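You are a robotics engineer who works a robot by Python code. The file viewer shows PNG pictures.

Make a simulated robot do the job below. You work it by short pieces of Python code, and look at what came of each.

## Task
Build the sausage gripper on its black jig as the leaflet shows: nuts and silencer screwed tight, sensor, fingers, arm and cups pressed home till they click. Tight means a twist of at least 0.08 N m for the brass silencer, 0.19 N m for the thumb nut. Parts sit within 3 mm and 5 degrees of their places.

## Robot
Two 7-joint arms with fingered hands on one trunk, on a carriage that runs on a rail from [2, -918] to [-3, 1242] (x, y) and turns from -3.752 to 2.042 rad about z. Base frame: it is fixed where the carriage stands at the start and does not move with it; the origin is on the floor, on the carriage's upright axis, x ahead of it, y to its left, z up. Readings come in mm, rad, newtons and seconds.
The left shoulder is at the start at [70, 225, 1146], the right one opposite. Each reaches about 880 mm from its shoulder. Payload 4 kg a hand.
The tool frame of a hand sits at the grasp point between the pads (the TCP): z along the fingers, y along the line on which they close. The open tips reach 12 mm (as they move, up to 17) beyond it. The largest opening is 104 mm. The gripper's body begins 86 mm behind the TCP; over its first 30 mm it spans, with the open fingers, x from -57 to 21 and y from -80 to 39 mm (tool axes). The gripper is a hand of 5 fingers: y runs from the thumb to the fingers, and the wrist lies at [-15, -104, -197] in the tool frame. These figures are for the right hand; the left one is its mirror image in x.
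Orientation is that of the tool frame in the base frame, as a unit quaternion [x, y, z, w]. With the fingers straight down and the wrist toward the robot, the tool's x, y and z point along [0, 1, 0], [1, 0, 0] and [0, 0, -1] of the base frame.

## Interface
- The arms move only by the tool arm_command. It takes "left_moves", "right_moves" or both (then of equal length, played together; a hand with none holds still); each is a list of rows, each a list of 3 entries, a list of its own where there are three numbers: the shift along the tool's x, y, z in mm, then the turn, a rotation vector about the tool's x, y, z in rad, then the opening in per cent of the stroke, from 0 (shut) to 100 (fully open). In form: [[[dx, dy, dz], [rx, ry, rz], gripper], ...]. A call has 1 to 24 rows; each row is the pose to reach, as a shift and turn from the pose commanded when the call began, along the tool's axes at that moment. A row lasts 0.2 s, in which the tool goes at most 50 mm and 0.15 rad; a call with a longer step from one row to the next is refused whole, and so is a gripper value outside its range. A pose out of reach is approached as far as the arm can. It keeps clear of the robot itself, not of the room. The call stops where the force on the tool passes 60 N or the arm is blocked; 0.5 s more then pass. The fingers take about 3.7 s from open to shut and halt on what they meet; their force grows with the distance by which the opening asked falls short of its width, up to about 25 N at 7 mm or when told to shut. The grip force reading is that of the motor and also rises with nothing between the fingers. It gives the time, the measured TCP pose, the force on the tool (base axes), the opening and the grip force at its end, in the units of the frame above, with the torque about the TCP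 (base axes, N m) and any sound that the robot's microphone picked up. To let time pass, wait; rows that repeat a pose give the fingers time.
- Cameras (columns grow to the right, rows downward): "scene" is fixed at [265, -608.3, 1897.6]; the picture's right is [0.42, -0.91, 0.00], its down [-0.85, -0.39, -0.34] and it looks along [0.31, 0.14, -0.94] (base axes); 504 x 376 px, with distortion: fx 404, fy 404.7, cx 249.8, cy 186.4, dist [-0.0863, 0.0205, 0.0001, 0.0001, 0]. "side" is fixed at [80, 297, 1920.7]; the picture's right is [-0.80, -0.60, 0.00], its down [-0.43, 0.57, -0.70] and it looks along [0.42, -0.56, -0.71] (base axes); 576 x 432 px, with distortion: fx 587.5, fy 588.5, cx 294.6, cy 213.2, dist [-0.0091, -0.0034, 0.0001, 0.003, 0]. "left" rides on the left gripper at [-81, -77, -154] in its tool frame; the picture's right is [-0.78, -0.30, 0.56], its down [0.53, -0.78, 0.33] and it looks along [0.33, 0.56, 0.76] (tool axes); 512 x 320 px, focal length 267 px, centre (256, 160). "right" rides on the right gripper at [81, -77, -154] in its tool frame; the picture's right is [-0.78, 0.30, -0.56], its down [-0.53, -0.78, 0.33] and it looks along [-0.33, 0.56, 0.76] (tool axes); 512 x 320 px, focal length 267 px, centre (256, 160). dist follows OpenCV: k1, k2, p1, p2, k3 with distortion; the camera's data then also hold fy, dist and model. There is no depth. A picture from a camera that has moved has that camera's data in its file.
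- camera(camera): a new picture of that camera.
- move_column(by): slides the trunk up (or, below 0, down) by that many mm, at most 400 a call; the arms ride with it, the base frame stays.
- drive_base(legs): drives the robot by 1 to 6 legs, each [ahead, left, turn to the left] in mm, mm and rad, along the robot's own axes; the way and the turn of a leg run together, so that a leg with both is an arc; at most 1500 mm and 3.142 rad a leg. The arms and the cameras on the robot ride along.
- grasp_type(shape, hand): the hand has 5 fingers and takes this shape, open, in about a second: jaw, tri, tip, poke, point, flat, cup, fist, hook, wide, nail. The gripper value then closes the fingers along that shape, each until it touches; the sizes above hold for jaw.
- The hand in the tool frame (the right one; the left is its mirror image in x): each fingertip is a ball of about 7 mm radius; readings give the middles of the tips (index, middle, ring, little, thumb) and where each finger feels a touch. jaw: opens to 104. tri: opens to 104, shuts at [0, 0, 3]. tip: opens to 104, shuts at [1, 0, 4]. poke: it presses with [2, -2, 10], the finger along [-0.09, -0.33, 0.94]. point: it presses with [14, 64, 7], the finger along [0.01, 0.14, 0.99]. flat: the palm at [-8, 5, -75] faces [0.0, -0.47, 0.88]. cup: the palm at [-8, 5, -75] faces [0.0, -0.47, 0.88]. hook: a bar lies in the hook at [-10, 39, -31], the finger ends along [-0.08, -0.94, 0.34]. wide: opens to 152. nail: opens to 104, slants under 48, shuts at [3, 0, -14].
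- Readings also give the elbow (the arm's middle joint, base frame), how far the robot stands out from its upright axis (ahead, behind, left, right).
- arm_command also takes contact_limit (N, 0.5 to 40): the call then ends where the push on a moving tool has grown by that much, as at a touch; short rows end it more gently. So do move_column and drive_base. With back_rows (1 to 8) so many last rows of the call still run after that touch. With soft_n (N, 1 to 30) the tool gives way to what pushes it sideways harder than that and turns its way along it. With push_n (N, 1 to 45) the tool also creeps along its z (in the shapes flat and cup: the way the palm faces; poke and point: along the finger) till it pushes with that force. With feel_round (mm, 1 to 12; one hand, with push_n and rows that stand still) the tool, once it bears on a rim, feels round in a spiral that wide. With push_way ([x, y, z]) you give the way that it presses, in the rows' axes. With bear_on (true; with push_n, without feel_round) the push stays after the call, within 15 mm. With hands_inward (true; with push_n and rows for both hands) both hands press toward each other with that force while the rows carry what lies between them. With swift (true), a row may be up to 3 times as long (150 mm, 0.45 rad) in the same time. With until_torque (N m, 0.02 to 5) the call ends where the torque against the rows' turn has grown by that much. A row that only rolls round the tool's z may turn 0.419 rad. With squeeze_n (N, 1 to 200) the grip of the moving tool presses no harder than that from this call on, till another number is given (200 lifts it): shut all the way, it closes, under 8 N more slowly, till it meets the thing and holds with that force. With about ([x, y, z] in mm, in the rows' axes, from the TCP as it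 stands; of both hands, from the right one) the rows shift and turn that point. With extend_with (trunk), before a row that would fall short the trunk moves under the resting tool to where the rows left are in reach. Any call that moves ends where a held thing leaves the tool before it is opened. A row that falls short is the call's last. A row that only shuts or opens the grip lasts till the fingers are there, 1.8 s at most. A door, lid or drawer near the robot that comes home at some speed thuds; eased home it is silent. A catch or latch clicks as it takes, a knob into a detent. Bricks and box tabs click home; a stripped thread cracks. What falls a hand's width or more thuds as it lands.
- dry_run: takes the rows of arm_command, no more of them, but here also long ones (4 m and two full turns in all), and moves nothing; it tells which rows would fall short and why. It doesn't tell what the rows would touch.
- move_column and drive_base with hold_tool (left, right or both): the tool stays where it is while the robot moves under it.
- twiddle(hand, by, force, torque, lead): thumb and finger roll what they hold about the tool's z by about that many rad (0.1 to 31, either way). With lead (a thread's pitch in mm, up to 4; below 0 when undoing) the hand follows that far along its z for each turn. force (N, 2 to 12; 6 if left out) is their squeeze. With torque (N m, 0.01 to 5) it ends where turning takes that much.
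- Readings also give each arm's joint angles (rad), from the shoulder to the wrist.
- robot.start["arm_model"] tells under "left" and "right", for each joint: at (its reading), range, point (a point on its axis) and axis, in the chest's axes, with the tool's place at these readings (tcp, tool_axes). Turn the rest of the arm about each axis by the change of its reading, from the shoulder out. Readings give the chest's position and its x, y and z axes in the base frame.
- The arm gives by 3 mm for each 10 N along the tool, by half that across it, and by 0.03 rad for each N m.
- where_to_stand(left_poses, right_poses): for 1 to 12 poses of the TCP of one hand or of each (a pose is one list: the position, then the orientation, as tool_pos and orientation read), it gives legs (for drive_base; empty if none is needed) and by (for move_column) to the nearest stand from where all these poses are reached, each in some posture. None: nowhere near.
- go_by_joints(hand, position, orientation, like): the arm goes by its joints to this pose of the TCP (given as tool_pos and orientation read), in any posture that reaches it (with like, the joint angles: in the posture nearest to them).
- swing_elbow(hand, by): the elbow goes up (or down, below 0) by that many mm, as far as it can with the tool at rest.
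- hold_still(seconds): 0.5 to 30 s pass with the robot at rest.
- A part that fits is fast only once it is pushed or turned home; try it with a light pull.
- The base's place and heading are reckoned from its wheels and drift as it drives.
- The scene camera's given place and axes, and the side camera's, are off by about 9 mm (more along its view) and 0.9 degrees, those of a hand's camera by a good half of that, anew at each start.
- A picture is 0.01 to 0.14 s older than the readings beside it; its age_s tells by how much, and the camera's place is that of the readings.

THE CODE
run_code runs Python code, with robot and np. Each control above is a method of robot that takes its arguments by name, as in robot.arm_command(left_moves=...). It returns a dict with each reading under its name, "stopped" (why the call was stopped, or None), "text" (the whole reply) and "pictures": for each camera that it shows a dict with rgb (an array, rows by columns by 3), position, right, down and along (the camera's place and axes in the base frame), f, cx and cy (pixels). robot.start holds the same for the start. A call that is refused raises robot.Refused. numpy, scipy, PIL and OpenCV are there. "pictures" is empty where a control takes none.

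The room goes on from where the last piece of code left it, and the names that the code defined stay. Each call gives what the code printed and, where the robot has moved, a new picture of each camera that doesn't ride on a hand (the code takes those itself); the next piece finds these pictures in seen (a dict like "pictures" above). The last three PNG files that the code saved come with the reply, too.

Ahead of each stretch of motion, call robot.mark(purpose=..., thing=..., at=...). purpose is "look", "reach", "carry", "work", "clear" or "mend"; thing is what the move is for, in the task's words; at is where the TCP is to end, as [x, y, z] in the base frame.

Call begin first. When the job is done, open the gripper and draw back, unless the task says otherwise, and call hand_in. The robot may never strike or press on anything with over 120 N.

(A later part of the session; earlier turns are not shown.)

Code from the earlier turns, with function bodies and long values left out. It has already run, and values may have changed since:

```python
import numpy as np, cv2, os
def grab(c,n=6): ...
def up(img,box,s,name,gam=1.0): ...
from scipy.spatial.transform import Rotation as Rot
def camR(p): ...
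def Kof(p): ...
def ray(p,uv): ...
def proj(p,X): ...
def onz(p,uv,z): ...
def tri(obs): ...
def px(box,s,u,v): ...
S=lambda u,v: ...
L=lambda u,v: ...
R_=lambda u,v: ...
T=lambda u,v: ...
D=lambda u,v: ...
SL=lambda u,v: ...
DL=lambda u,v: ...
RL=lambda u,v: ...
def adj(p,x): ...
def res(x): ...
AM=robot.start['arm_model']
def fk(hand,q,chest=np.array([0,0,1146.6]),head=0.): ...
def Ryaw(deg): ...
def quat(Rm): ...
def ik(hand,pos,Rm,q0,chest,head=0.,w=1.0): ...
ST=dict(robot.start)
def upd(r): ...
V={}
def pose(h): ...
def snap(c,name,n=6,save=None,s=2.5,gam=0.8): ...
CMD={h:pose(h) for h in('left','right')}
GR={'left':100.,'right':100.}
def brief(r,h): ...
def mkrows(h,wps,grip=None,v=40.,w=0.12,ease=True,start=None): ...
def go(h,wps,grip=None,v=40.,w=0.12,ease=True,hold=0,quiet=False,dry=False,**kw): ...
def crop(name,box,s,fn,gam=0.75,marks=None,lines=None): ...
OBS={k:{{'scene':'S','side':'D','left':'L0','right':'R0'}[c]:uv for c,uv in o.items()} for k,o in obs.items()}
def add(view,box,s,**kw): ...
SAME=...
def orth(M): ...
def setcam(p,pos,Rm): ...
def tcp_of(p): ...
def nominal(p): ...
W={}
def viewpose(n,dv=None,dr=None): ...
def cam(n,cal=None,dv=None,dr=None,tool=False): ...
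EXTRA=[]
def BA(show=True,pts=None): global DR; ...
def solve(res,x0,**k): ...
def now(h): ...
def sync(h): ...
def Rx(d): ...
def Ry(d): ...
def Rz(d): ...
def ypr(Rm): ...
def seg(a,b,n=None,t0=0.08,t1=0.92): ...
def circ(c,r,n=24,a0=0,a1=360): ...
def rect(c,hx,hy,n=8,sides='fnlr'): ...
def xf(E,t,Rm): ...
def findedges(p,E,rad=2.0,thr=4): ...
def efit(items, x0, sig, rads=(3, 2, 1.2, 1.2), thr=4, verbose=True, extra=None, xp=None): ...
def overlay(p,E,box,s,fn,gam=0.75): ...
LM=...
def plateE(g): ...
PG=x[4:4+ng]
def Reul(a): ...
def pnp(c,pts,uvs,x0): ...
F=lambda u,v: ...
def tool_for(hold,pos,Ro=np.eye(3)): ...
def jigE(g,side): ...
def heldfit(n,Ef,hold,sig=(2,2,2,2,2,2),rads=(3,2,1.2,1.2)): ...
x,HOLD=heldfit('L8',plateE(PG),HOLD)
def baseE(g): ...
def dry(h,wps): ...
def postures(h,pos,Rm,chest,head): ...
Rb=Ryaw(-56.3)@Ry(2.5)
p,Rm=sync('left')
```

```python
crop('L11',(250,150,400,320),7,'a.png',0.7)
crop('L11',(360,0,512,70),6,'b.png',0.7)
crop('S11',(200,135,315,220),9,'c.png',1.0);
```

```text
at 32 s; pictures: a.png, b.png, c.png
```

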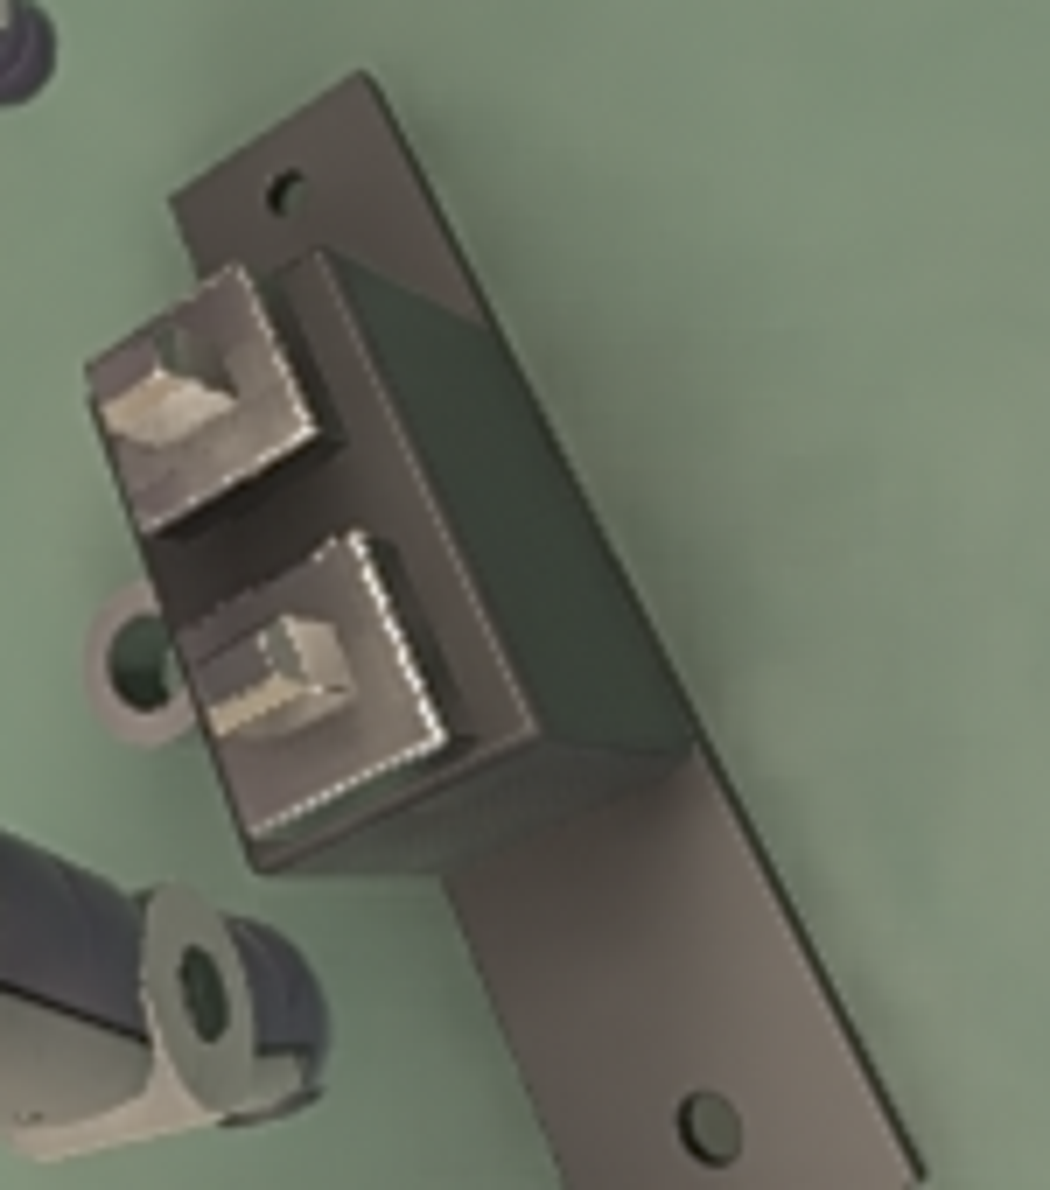

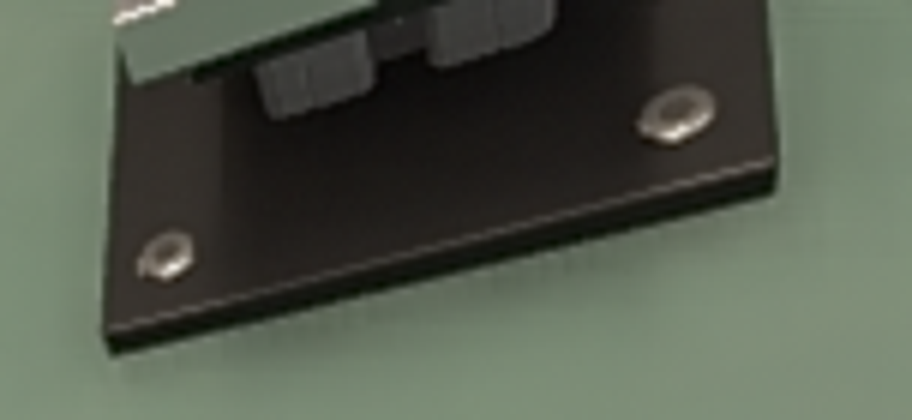

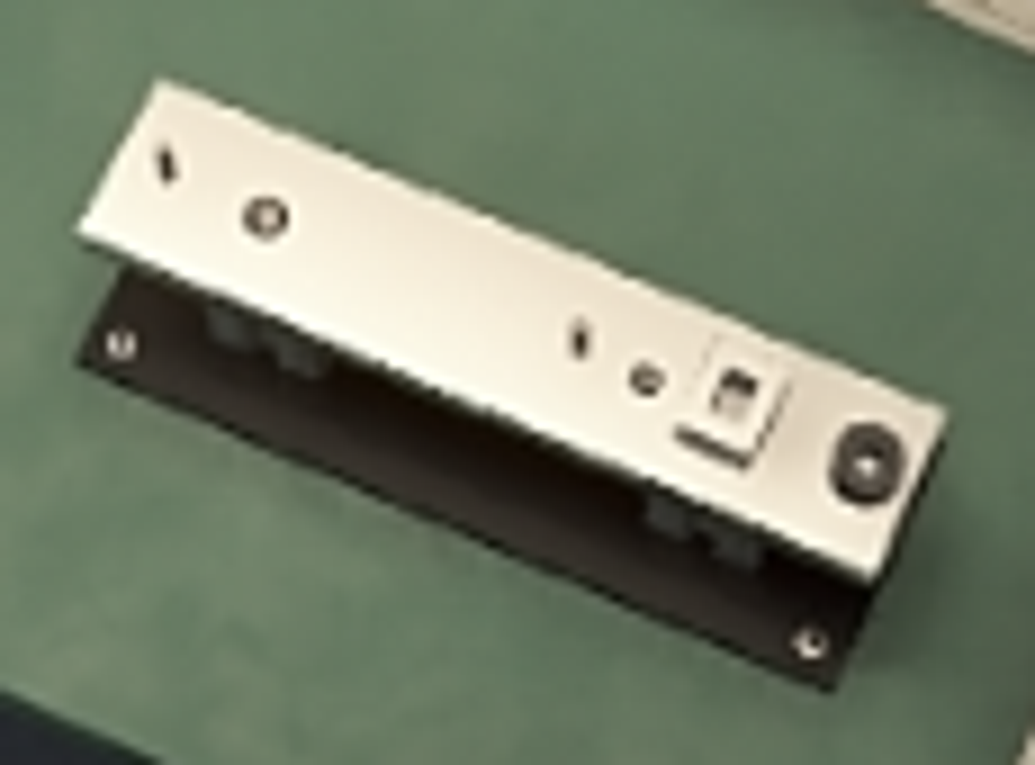

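```python
add('L11',(250,150),7,body_h2=(286,193),body_h1=(711,1129),body_c1=(168,199),body_c2=(364,68),body_t2=(320,250),body_t1=(537,731),body_t3=(253,865),body_ring=(147,662),peg2=(127,385),peg1=(233,677),jaw2_a=(238,263),jaw2_b=(318,432),jaw1_a=(357,530),jaw1_b=(446,741),jaw1_c=(250,838))
add('L11',(360,0),6,jig_scr_fl=(168,252),jig_scr_nl=(678,108),jig_b_fl=(104,333),jig_b_nl=(777,160),jig_f_nl=(776,194))
add('L11',(0,0),2.5,leaf_bl=(639,292))
add('L3',(135,50),7,jaw2_a=(384,145),jaw2_b=(296,288),jaw1_a=(252,360))
add('L2',(220,60),5,jaw2_a=(255,117),jaw2_b=(205,201),jaw1_a=(186,238),jaw1_b=(132,322),body_t3=(82,297))
add('L8',(195,160),5,jig_scr_nr=(1270,239),jig_scr_nl=(107,796))
add('L8',(400,0),7,tray_fl=(166,207))
add('L8',(0,0),2.5,leaf_x=(733,158))
del OBS['leaf_x']
SAME+=[['jaw2_a','jaw2_b','jaw1_a','jaw1_b','jaw1_c'],['body_t1','body_t3']]
EXTRA.append(lambda W:(W['pl_c_fr'][2]-829.5)/0.6)
BA(pts=[k for k in OBS if k.startswith(('body','jaw','peg','jig'))])
bc=(W['body_h1']+W['body_h2'])/2; d=W['body_h2']-W['body_h1']; by=np.degrees(np.arctan2(d[1],d[0]))-90; print(bc,by)
for k in OBS:
    if k.startswith(('body','jaw','peg')): print(k,Rz(by).T@(W[k]-bc))
```

```text
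cost 68.54438714443577 258 drift [-0.4  -0.5  -0.02]
  res L0 jig_t_nl [-0.02 -0.63]
  res L2 body_t3 [0.41 0.71]
  res R0 jig_b_nl [ 0.19 -0.74]
  tip L3 0 [-1.02 -1.27]
  tip L3 1 [-0.14 -1.39]
scene [ 3.34  4.35  7.4   0.6  -0.06 -0.28]
side [-4.22 -0.57 -0.67 -0.28 -0.2   0.05]
left [ 0.4  -5.23 -2.03 -0.04 -0.11 -0.16]
right [ 2.56 -1.89  0.77  0.18 -0.03 -0.02]
L0 [-0.01  0.13 -0.07  0.03  0.02 -0.01]
L11 [ 0.06  0.19  0.07  0.   -0.03 -0.03]
L2 [-0.06  0.22 -0.03  0.04  0.04 -0.01]
L3 [ 0.28 -0.16 -0.02 -0.05 -0.04  0.08]
L8 [-0.36 -0.37 -0.1  -0.05 -0.   -0.01]
R0 [-0.   -0.15 -0.21 -0.04  0.03  0.01]
R1 [ 0.06  0.12  0.24  0.05 -0.03  0.  ]
jig_pinB [ 650.92 -371.39  888.46] [0.85 0.69 1.04]
jig_pinS [ 651.46 -495.84  888.44] [1.08 0.86 1.05]
jig_scr_nl [ 616.65 -333.86  828.88] [0.64 0.62 0.76]
jig_scr_nr [ 617.33 -569.73  828.88] [0.78 0.75 0.77]
jig_b_nl [ 606.01 -322.55  825.83] [0.65 0.62 0.8 ]
jig_t_nl [ 629.85 -327.79  877.33] [0.72 0.63 0.81]
jig_t_fl [ 672.25 -327.46  877.33] [0.74 0.62 0.81]
body_h1 [702.91 -74.99 824.27] [0.77 0.71 0.93]
body_h2 [ 779.22 -188.59  824.26] [0.76 0.63 0.92]
body_ring [ 765.88 -115.07  863.38] [1.52 0.69 2.2 ]
jig_scr_fl [ 684.58 -333.51  828.84] [0.66 0.61 0.77]
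jig_b_fl [ 695.03 -322.06  825.85] [0.67 0.61 0.8 ]
body_c1 [ 801.79 -187.66  824.25] [0.82 0.66 0.92]
body_c2 [ 768.62 -209.51  824.27] [0.76 0.63 0.92]
body_t2 [ 742.74 -167.93  873.79] [0.75 0.63 0.86]
body_t1 [ 708.49 -116.4   873.81] [0.74 0.67 0.86]
peg2 [ 751.76 -145.75  897.7 ] [0.78 0.66 0.81]
peg1 [ 731.75 -116.13  897.7 ] [0.77 0.68 0.81]
jig_f_nl [ 605.99 -322.57  819.02] [0.65 0.62 0.85]
body_t3 [740.54 -95.94 873.84] [0.82 0.7  0.88]
jaw2_a [ 747.31 -163.41  884.47] [0.74 0.64 0.79]
jaw2_b [ 733.36 -143.78  884.52] [0.73 0.66 0.79]
jaw1_a [ 726.89 -133.89  884.5 ] [0.73 0.66 0.79]
jaw1_b [ 713.6  -113.72  884.51] [0.74 0.68 0.8 ]
jaw1_c [734.98 -99.86 884.5 ] [0.78 0.7  0.8 ]
[ 741.07 -131.79  824.26] -146.1100111610595
body_h1 [ -0.   -68.43   0.  ]
body_h2 [-0.   68.43 -0.  ]
body_ring [-29.92  -0.05  39.11]
body_c1 [-19.25  80.24  -0.02]
body_c2 [20.46 79.88  0.  ]
body_t2 [18.76 30.93 49.53]
body_t1 [ 18.46 -30.94  49.55]
peg2 [-1.09 17.54 73.44]
peg1 [ -1.   -18.2   73.44]
body_t3 [-19.55 -30.05  49.58]
jaw2_a [12.45 29.73 60.2 ]
jaw2_b [13.08  5.66 60.26]
jaw1_a [12.94 -6.16 60.23]
jaw1_b [ 12.73 -30.32  60.24]
jaw1_c [-12.75 -29.9   60.23]
at 32 s; pictures: none, as the robot has not moved
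```

```python
V['L11']['mask']=LM
BG=np.array([20,80,68,3.2,19,31,49.5,5,-30,39,9,5.2])
def bodyE(g):
    hx,hy,hh,hr,bx,by_,bz,ft,rx,rz,ro,ri=g
    return np.vstack([seg((hx,-hy,-ft),(hx,hy,-ft),40),seg((-hx,-hy,0),(-hx,-38,0),12),seg((-hx,64,0),(-hx,hy,0),5),seg((-hx,hy,0),(hx,hy,0),10),seg((-hx,-hy,0),(hx,-hy,0),10),
      circ((0,hh,0),hr,12),circ((0,-hh,0),hr,14),seg((-bx,-by_,8),(-bx,-by_,bz),10),seg((bx,by_,2),(bx,by_,bz),10),seg((-bx,-by_,bz),(-bx,-20,bz),5),circ((rx,0,rz),ro,12,100,260)])
x=efit([(cam('L11'),lambda x:xf(bodyE(x[4:]),x[:3],Rz(x[3])))],np.r_[bc,by,BG],np.r_[1,1,.3,1,[.3]*8,.5,.5,1,1])
BG=x[4:]; BP=x[:4]
overlay(cam('L11'),xf(bodyE(BG),x[:3],Rz(x[3])),(250,150,400,320),5,'b.png');
Rb=Ryaw(BP[3]+90)@Ry(2.5)
sync('left')
go('left',[((BP[0],BP[1],900),Rb),((BP[0],BP[1],862),Rb)],v=18,quiet=True)
p,Rm=sync('left'); print(p,ST['left_force'],ST.get('left_touch') if 'left_touch' in ST['text'] else None)
snap('left','L12',save='a.png',gam=0.7);
```

```text
fit [ 740.93 -131.66  824.45 -146.3    20.05   80.25   68.23    3.92   19.27   31.29   49.5     4.69  -29.7    39.03    6.16    5.2 ] 
 sd [0.14 0.06 0.27 0.04 0.06 0.14 0.11 0.05 0.17 0.16 0.3  0.27 0.28 0.35 0.25 1.  ] 
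 n/med [(110, 0.08)]
stopped: None | err [-1.63  0.86  0.5 ] [ 0.08  0.01 -0.34]
[ 739.68 -131.05  862.23] [-0.3, -0.7, -0.5] None
at 33 s; pictures: scene, side, b.png, a.png
```

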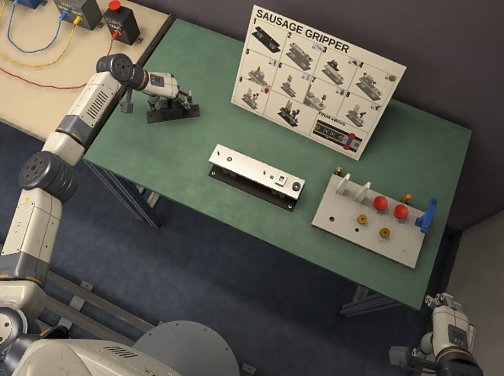

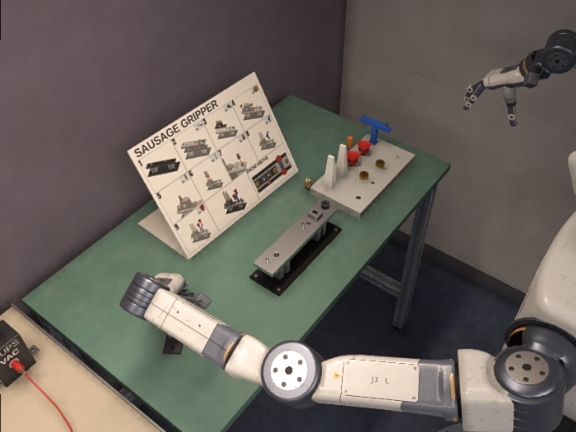

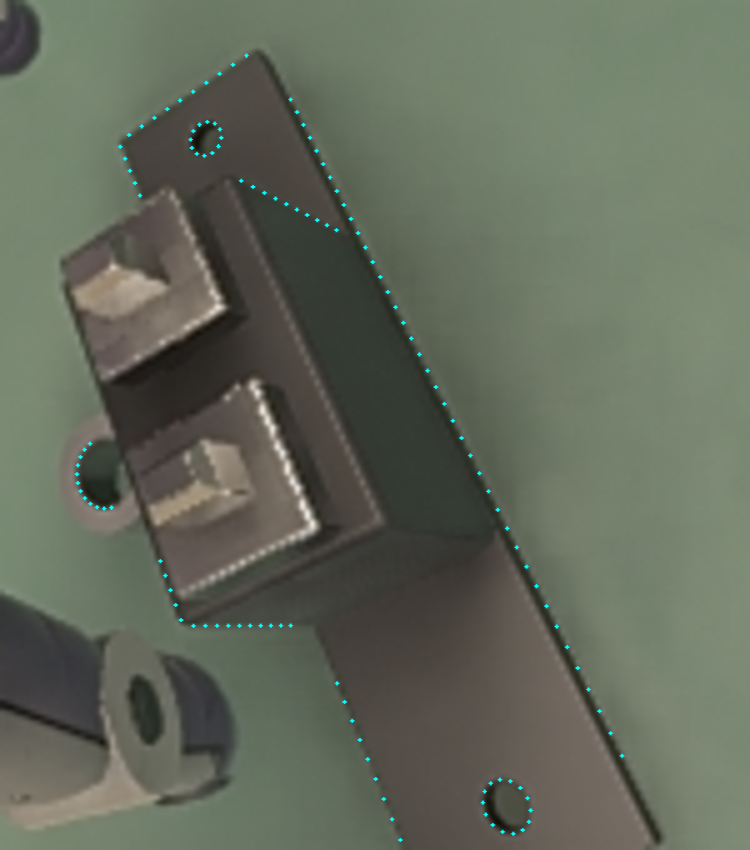

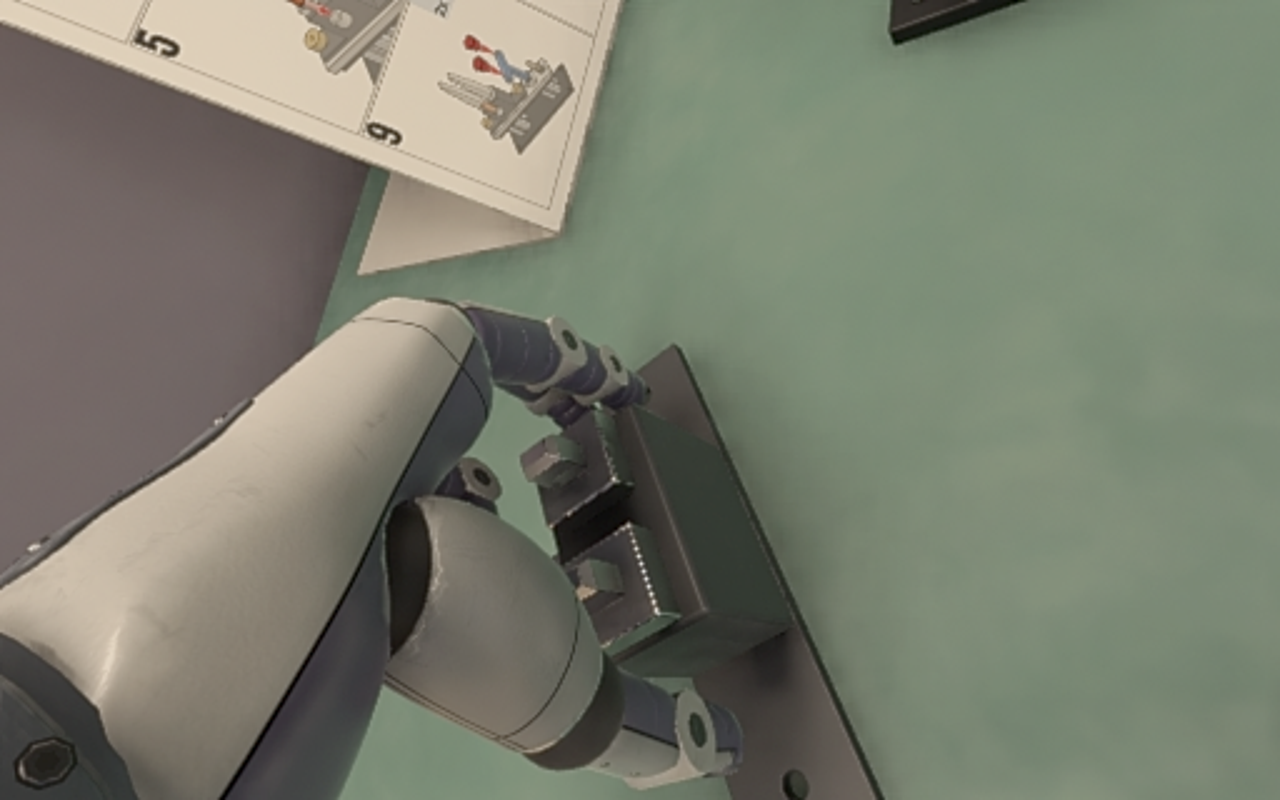

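```python
crop('L12',(190,150,290,280),7,'b.png',0.6)
p,Rm=sync('left')
go('left',[(p,Rm)],grip=0,hold=2)
robot.mark(purpose='carry',thing='gripper body',at=[651.5,-405.5,932])
go('left',[(p+[0,0,30],Rm)],v=8)
snap('left','L13',save='a.png',gam=0.7);
```

```text
time: 35.3
left_tool_pos: [740.3, -130.4, 862.1]
left_orientation: [0.957, 0.289, 0.021, -0.009]
left_force: [0.6, 1.3, 0.2]
left_mean force: [-0.01, 0.12, -0.06]
left_moment: [0.03, -0.03, 0.02]
left_opening: 53.9
left_grip_force: 24.8
left_shape: tri
left_fingertips: [[-9.1, 38.3, 4.5], [8.8, 37.9, 5.0], [25.0, -7.8, -62.9], [35.8, -6.7, -68.2], [0.4, -33.6, 2.9]]
left_touch: [[-9.6, 34.2, 4.1], [9.4, 34.3, 4.0], -, -, [-0.4, -30.7, 3.8]]
left_joint angles: [1.314, 0.496, -1.07, 0.504, 1.695, -1.208, -1.159]
left_elbow: [367.0, -75.5, 1075.5]
left joints allow a turn about the tool's z of: [0.0, -2.618]
chest position: [0.9, -445.3, 1144.0]
stopped: None | err [ 0.62  0.65 -0.13] [0.25 0.04 0.14]
time: 36.6
left_tool_pos: [738.7, -129.6, 892.0]
left_orientation: [0.957, 0.288, 0.021, -0.007]
left_force: [-0.4, 0.0, -3.9]
left_moment: [0.03, 0.0, -0.01]
left_opening: 53.9
left_grip_force: 25.0
left_shape: tri
left_fingertips: [[-9.1, 38.3, 4.5], [8.7, 38.3, 4.1], [25.1, -4.2, -65.5], [36.7, -6.3, -70.9], [-0.4, -35.2, 3.8]]
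left_touch: [[-9.8, 34.2, 3.7], [8.3, 33.4, 3.4], -, -, [0.1, -30.5, 3.3]]
left_joint angles: [1.361, 0.527, -1.119, 0.555, 1.728, -1.232, -1.112]
left_elbow: [367.1, -65.7, 1091.4]
left joints allow a turn about the tool's z of: [0.0, -2.618]
chest position: [1.0, -446.4, 1145.1]
stopped: None | err [-0.98  1.45 -0.23] [ 0.03 -0.02  0.03]
at 37 s; pictures: scene, side, b.png, a.png
```

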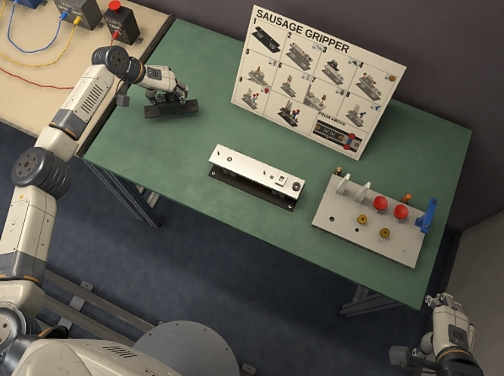

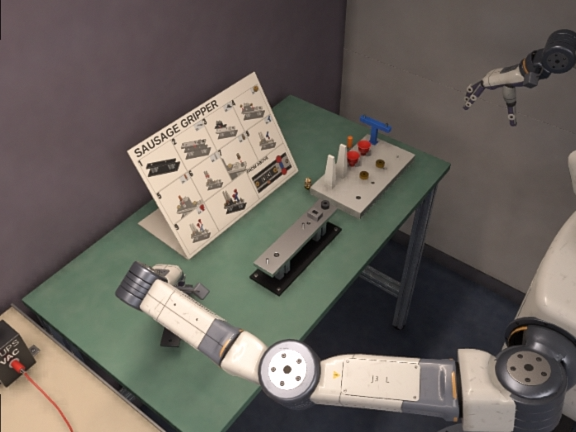

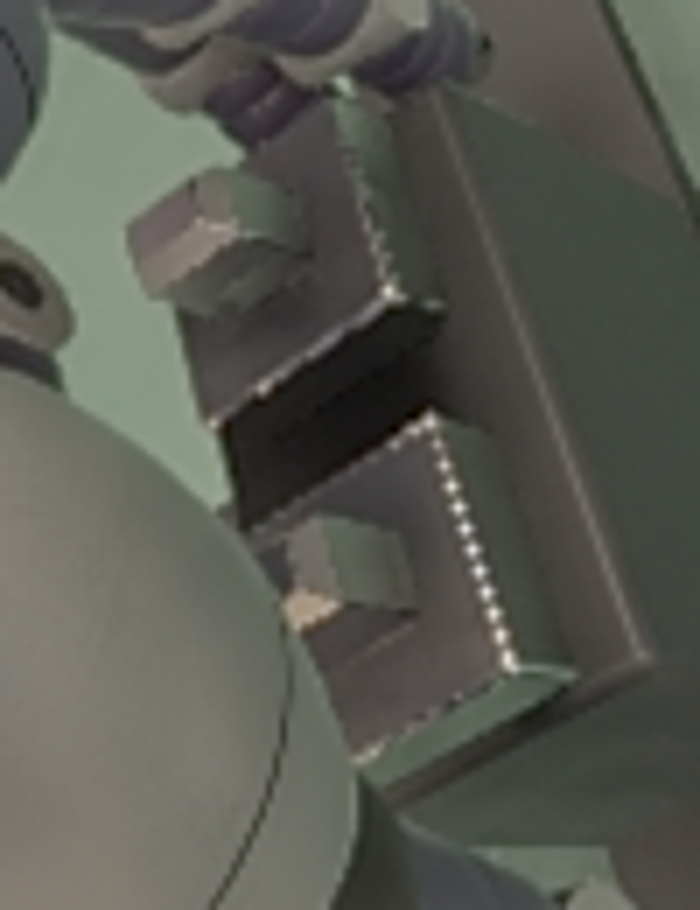

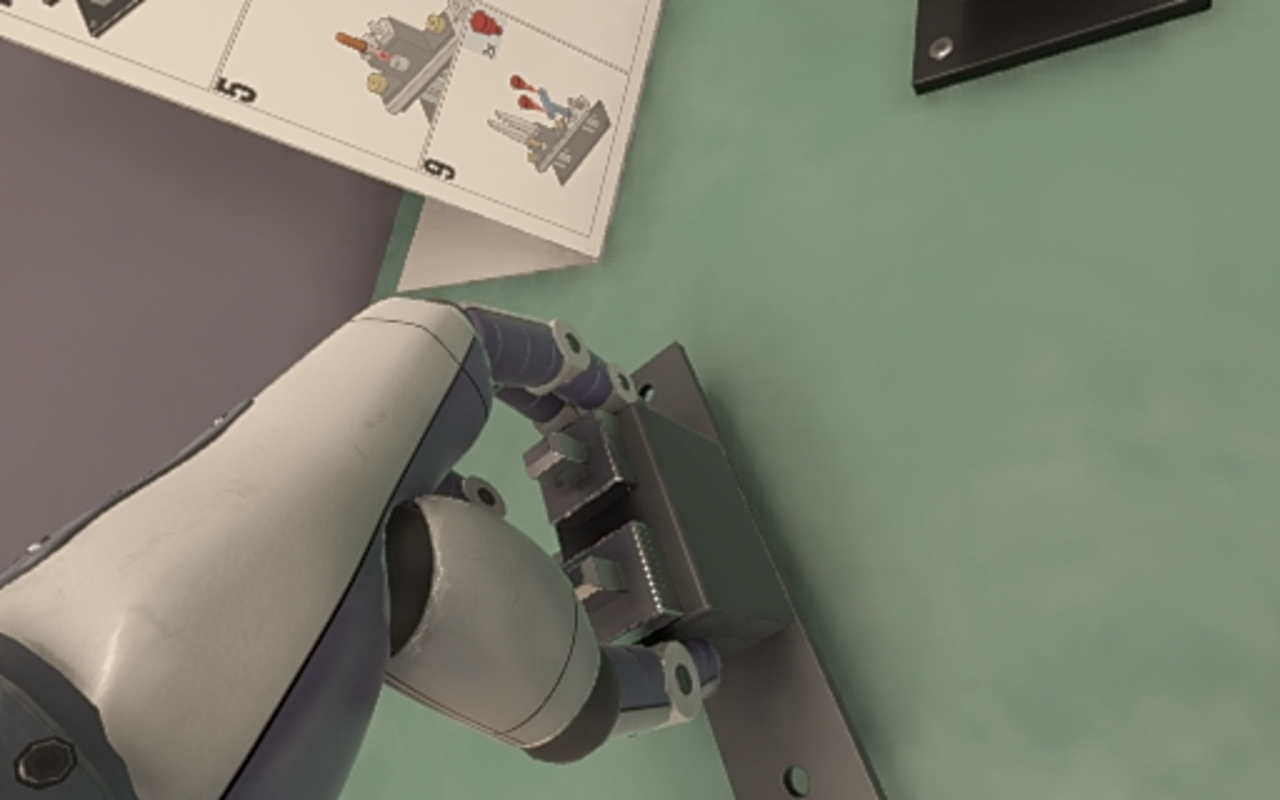

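```python
LM2=[(np.array([(0,570),(240,385),(385,285),(590,312),(640,372),(632,410),(530,440),(530,515),(615,635),(725,630),(730,700),(700,740),(600,800),(0,800)])/2.5).tolist()]
def bodyE2(g):
    hx,hy,hh,hr,bx,by_,bz,ft,rx,rz,ro,ri=g
    return np.vstack([seg((hx,-hy,-ft),(hx,hy,-ft),40),seg((-hx,-hy,0),(-hx,-38,0),14),seg((-2,hy,0),(hx,hy,0),8),
      circ((0,hh,0),hr,10,-100,100),circ((0,-hh,0),hr,16),seg((bx,by_,2),(bx,by_,bz),12),seg((bx,-by_,2),(bx,-by_,bz),12),seg((bx,-by_,bz-.7),(bx,by_,bz-.7),20)])
V['L12']['mask']=LM; V['L13']['mask']=LM2
x=efit([(cam('L12'),lambda x:xf(bodyE2(BG),x[:3],Reul(x[3:])))],np.r_[BP,0,0],[2]*6)
a,B=viewpose('L12'); HB=(B.T@(x[:3]-a),B.T@Reul(x[3:]))
x,HB=heldfit('L13',bodyE2(BG),HB); print(HB[0])
overlay(cam('L13'),xf(bodyE2(BG),x[:3],Reul(x[3:])),(200,125,370,320),5,'b.png');
sync('left')
wp=[tool_for(HB,(725,-150,915),Rz(-130)),tool_for(HB,(672,-260,950),Rz(-70)),tool_for(HB,(652,-385,945),Rz(-12)),tool_for(HB,(651.7,-405.5,928),Rz(0.1))]
go('left',wp,w=0.125,dry=True)
```

```text
fit [ 740.54 -131.82  824.72 -146.23   -0.86   -0.13] 
 sd [0.14 0.05 0.3  0.09 0.08 0.17] 
 n/med [(75, 0.08)]
fit [ 740.41 -129.09  856.17 -146.07    0.29   -0.67] 
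 sd [0.21 0.08 0.39 0.07 0.08 0.15] 
 n/med [(79, 0.07)]
[-0.63  0.95 35.98]
21 every row is in reach
left fingertips at the last pose, as now bent (base frame): [[664.0, -370.0, 959.0], [647.0, -370.0, 960.0], [632.0, -412.0, 1030.0], [620.0, -414.0, 1035.0], [654.0, -443.0, 960.0]]
at 37 s; pictures: scene, side, b.png
```

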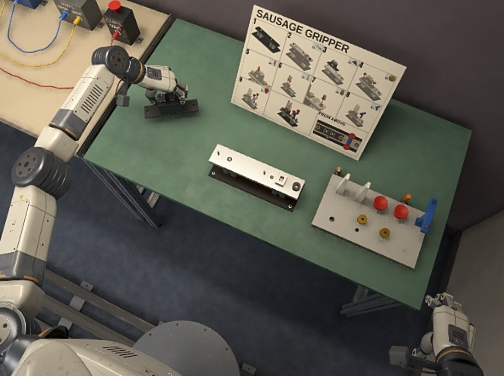

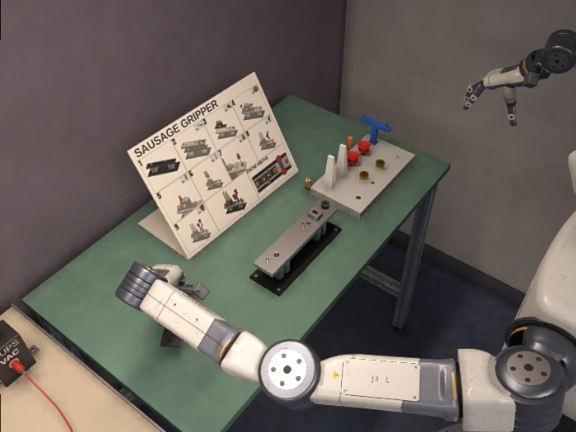

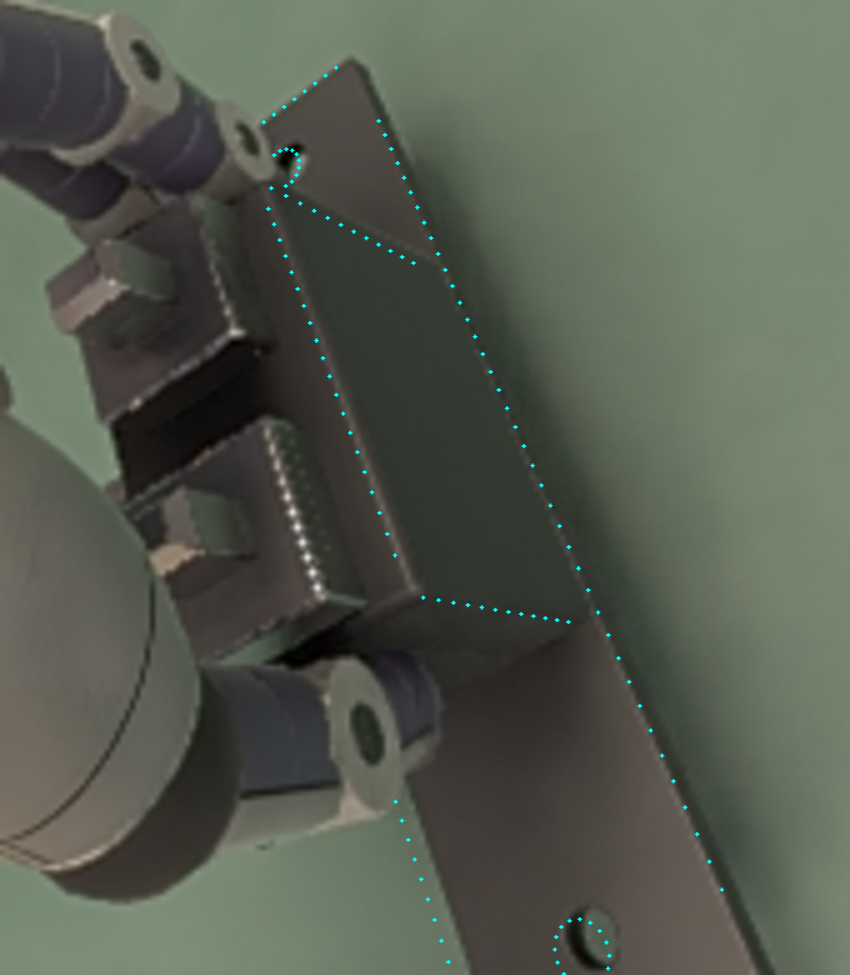

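```python
BPT={'body_h1':(0,-68.2,0),'body_h2':(0,68.2,0),'body_c2':(20,80,0),'body_t1':(18.6,-30.9,49.5),'body_t2':(18.6,30.9,49.5),'jaw2_b':(12.9,5.9,60.2),'jaw1_a':(12.9,-5.9,60.2),'jaw1_b':(12.8,-30.1,60.2)}
cl={'body_h1':(593,937),'body_h2':(292,161),'body_c2':(354,57),'body_t1':(417,593),'body_t2':(276,181),'jaw2_b':(240,337),'jaw1_a':(271,420),'jaw1_b':(322,597)}
c=cam('L13'); uvs=[px((200,125),5,*cl[k]) for k in cl]
x=pnp(c,[BPT[k] for k in cl],uvs,x); print(x,(proj(c,np.array([BPT[k] for k in cl])@Reul(x[3:]).T+x[:3])-uvs).ravel())
a,B=viewpose('L13'); HB=(B.T@(x[:3]-a),B.T@Reul(x[3:])); print(HB[0])
sync('left')
wp=[tool_for(HB,(725,-150,915),Rz(-130)),tool_for(HB,(672,-260,950),Rz(-70)),tool_for(HB,(652,-385,945),Rz(-12)),tool_for(HB,(651.7,-405.5,926),Rz(0.1))]
go('left',wp,w=0.115)
snap('left','L14',save='a.png',gam=0.7);
```

```text
[ 740.45 -130.8   852.75 -146.86   -0.09    0.22] [-0.4  -0.04  0.6   0.08  0.31 -0.06  0.09 -0.06 -1.39  0.7   0.39 -0.41 -0.62 -0.98  1.06  0.78]
[-1.7   2.4  39.36]
time: 41.7
left_tool_pos: [653.0, -408.5, 965.9]
left_orientation: [-0.004, 1.0, -0.002, -0.022]
left_force: [-0.1, -0.2, -4.3]
left_moment: [-0.01, 0.01, -0.04]
left_opening: 53.5
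left_grip_force: 25.1
left_shape: tri
left_fingertips: [[-9.1, 38.3, 4.5], [8.7, 38.3, 4.1], [25.1, -4.2, -65.5], [36.7, -6.3, -70.9], [-0.4, -35.2, 3.8]]
left_touch: [[-8.6, 33.6, 4.9], [8.0, 34.2, 4.1], -, -, [-0.1, -30.0, 3.0]]
left_joint angles: [1.641, -0.213, -1.682, 0.536, 1.237, -2.012, 2.197]
left_elbow: [396.3, -312.6, 1165.2]
left joints allow a turn about the tool's z of: [3.491, 0.0]
chest position: [2.3, -447.1, 1143.6]
stopped: None | err [ 1.13 -0.86  0.49] [ 0.16 -0.16 -0.06]
at 42 s; pictures: scene, side, a.png
```

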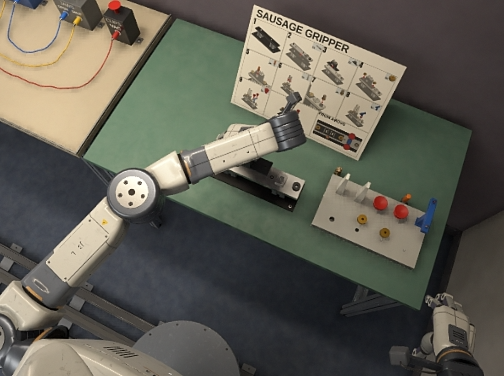

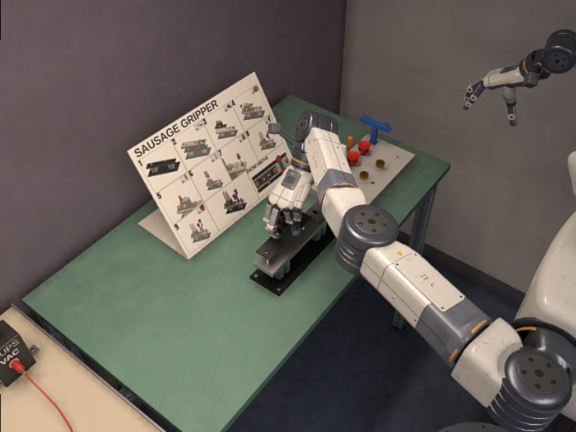

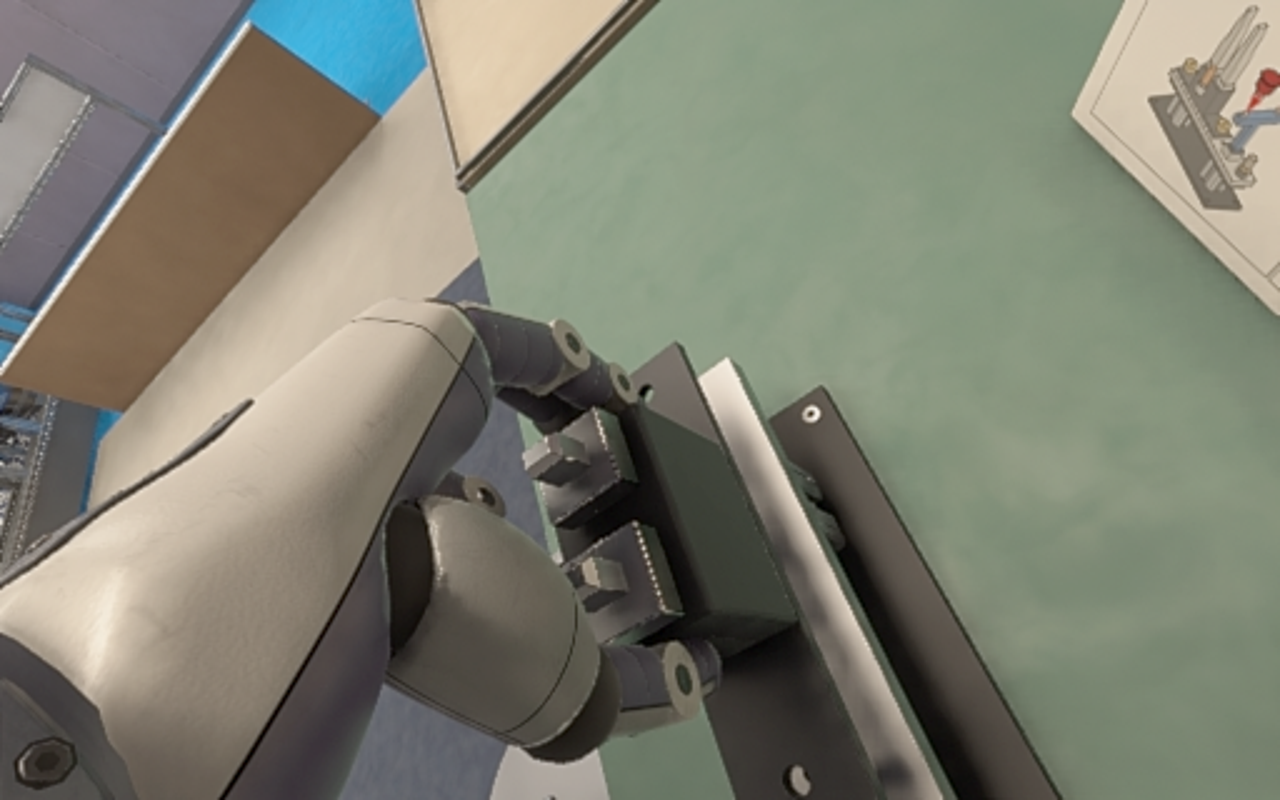

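```python
V['L14']['mask']=LM2
def bodyE3(g):
    hx,hy,hh,hr,bx,by_,bz,ft,rx,rz,ro,ri=g
    return np.vstack([seg((hx,-hy,-ft),(hx,hy,-ft),40,0.02,.98),seg((-hx,-hy,0),(-hx,-38,0),14),seg((-2,hy,0),(hx,hy,0),10),
      circ((0,hh,0),hr,8,-120,60),circ((0,-hh,0),hr,16),seg((bx,by_,2),(bx,by_,bz),12),seg((-13,6,60),(-13,18,60),5),seg((-bx,-5,bz),(-bx,5,bz),3)])
x,HB=heldfit('L14',bodyE3(BG),HB,rads=(1.5,1.2,1,1)); print(HB[0]); xb=x
PLJ=np.array([651.6,-450.4,889.5,0.1])
def plE(x): return xf(np.vstack([seg((28.2,130,0),(28.2,20,0),30),seg((28.2,130,-10),(28.2,20,-10),30),seg((28,130.2,0),(16,130.2,0),6),seg((45,129.5,-64),(45,0,-64),20),seg((45,129.5,-64),(20,129.5,-64),6)]),x[:3],Rz(x[3]))
E=np.vstack([xf(bodyE3(BG),x[:3],Reul(x[3:])),plE(PLJ),np.r_[W['jig_scr_fl'],0,0,0][None]])
overlay(cam('L14'),E,(200,125,430,320),6,'a.png');
crop('L14',(420,0,512,100),9,'b.png',1.0);
```

```text
fit [ 653.52 -406.25  927.73    0.62    0.05    0.07] 
 sd [0.07 0.08 0.16 0.07 0.13 0.12] 
 n/med [(90, 0.1)]
[-1.69  2.4  38.79]
at 42 s; pictures: a.png, b.png
```

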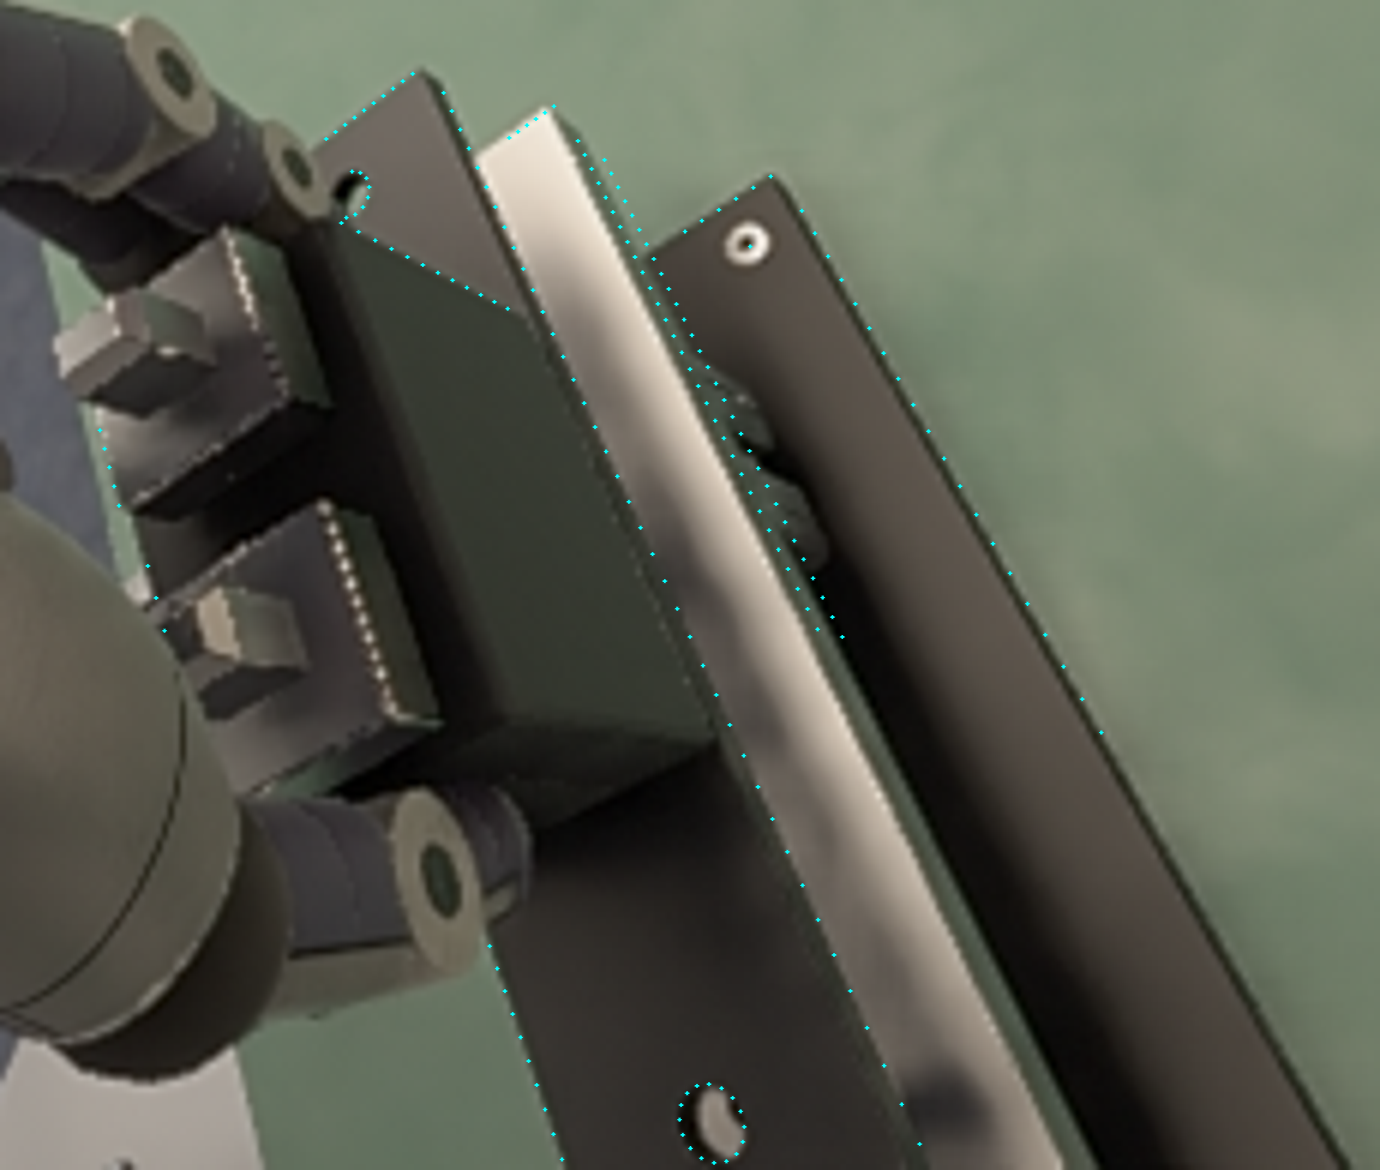

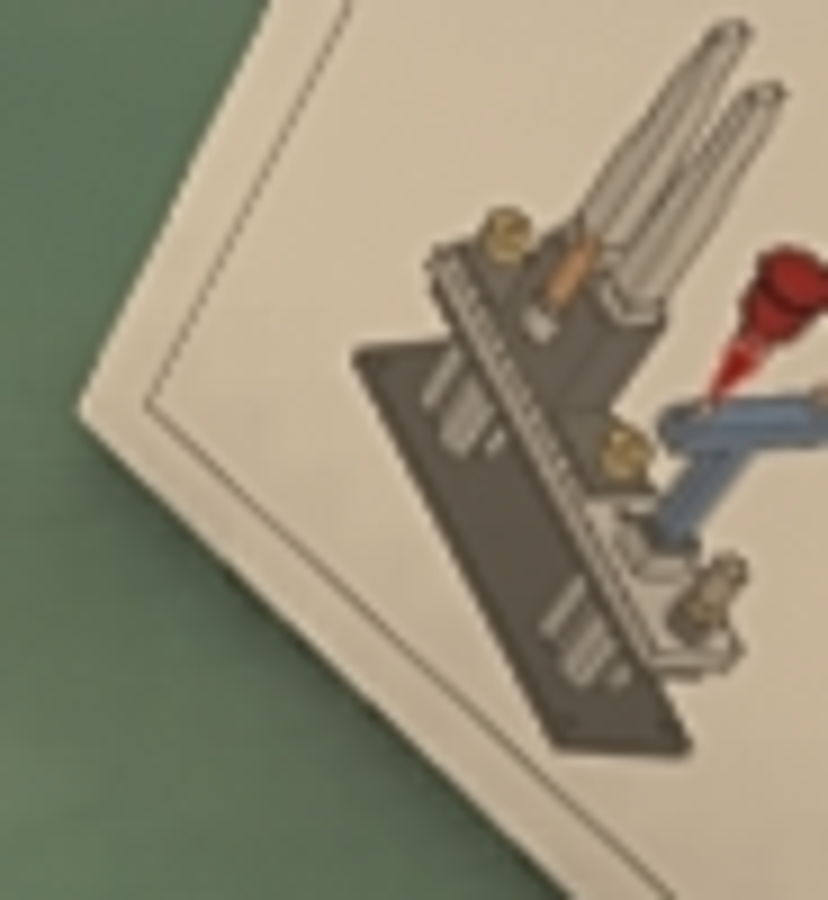

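```python
def plE(x): return xf(np.vstack([seg((28.2,130,0),(28.2,-15,0),40),seg((28,130.2,0),(16,130.2,0),8)]),x[:3],Rz(x[3]))
xp=efit([(cam('L14'),plE)],PLJ+[-.8,0,0,0],[2,2,.3,1],rads=(1.5,1,1))
tgt=xp[:3]+Rz(xp[3])@[0,45,0]; print(tgt)
CMD['left']=viewpose('L14')
go('left',[tool_for(HB,(tgt[0],tgt[1],915.5),Rz(xp[3]))],v=5,quiet=True); print(ST['left_joint angles'],ST['left_force'])
snap('left','L15'); V['L15']['mask']=LM2
xb,HB=heldfit('L15',bodyE3(BG),HB,rads=(1.5,1.2,1,1))
xp=efit([(cam('L15'),plE)],xp,[2,2,.3,1],rads=(1.5,1,1)); tgt=xp[:3]+Rz(xp[3])@[0,45,0]; print(tgt,xb[:3]-tgt)
overlay(cam('L15'),np.vstack([xf(bodyE3(BG),xb[:3],Reul(xb[3:])),plE(xp)]),(200,125,430,320),5,'a.png');
```

```text
fit [ 649.68 -449.64  889.52    0.26] 
 sd [0.11 0.24 0.3  0.06] 
 n/med [(48, 0.01)]
[ 649.48 -404.64  889.52]
stopped: None | err [-0.16  0.12 -2.34] [-0.    0.07  0.3 ]
[1.618, -0.187, -1.677, 0.59, 1.232, -2.007, 2.236] [0.6, 0.6, -3.8]
fit [ 649.96 -404.94  913.24    0.6     0.06   -0.09] 
 sd [0.07 0.09 0.16 0.07 0.13 0.12] 
 n/med [(90, 0.12)]
fit [ 649.17 -449.99  889.52    0.18] 
 sd [0.11 0.25 0.3  0.06] 
 n/med [(48, 0.0)]
[ 649.03 -404.99  889.52] [ 0.94  0.05 23.73]
at 43 s; pictures: scene, side, a.png
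```

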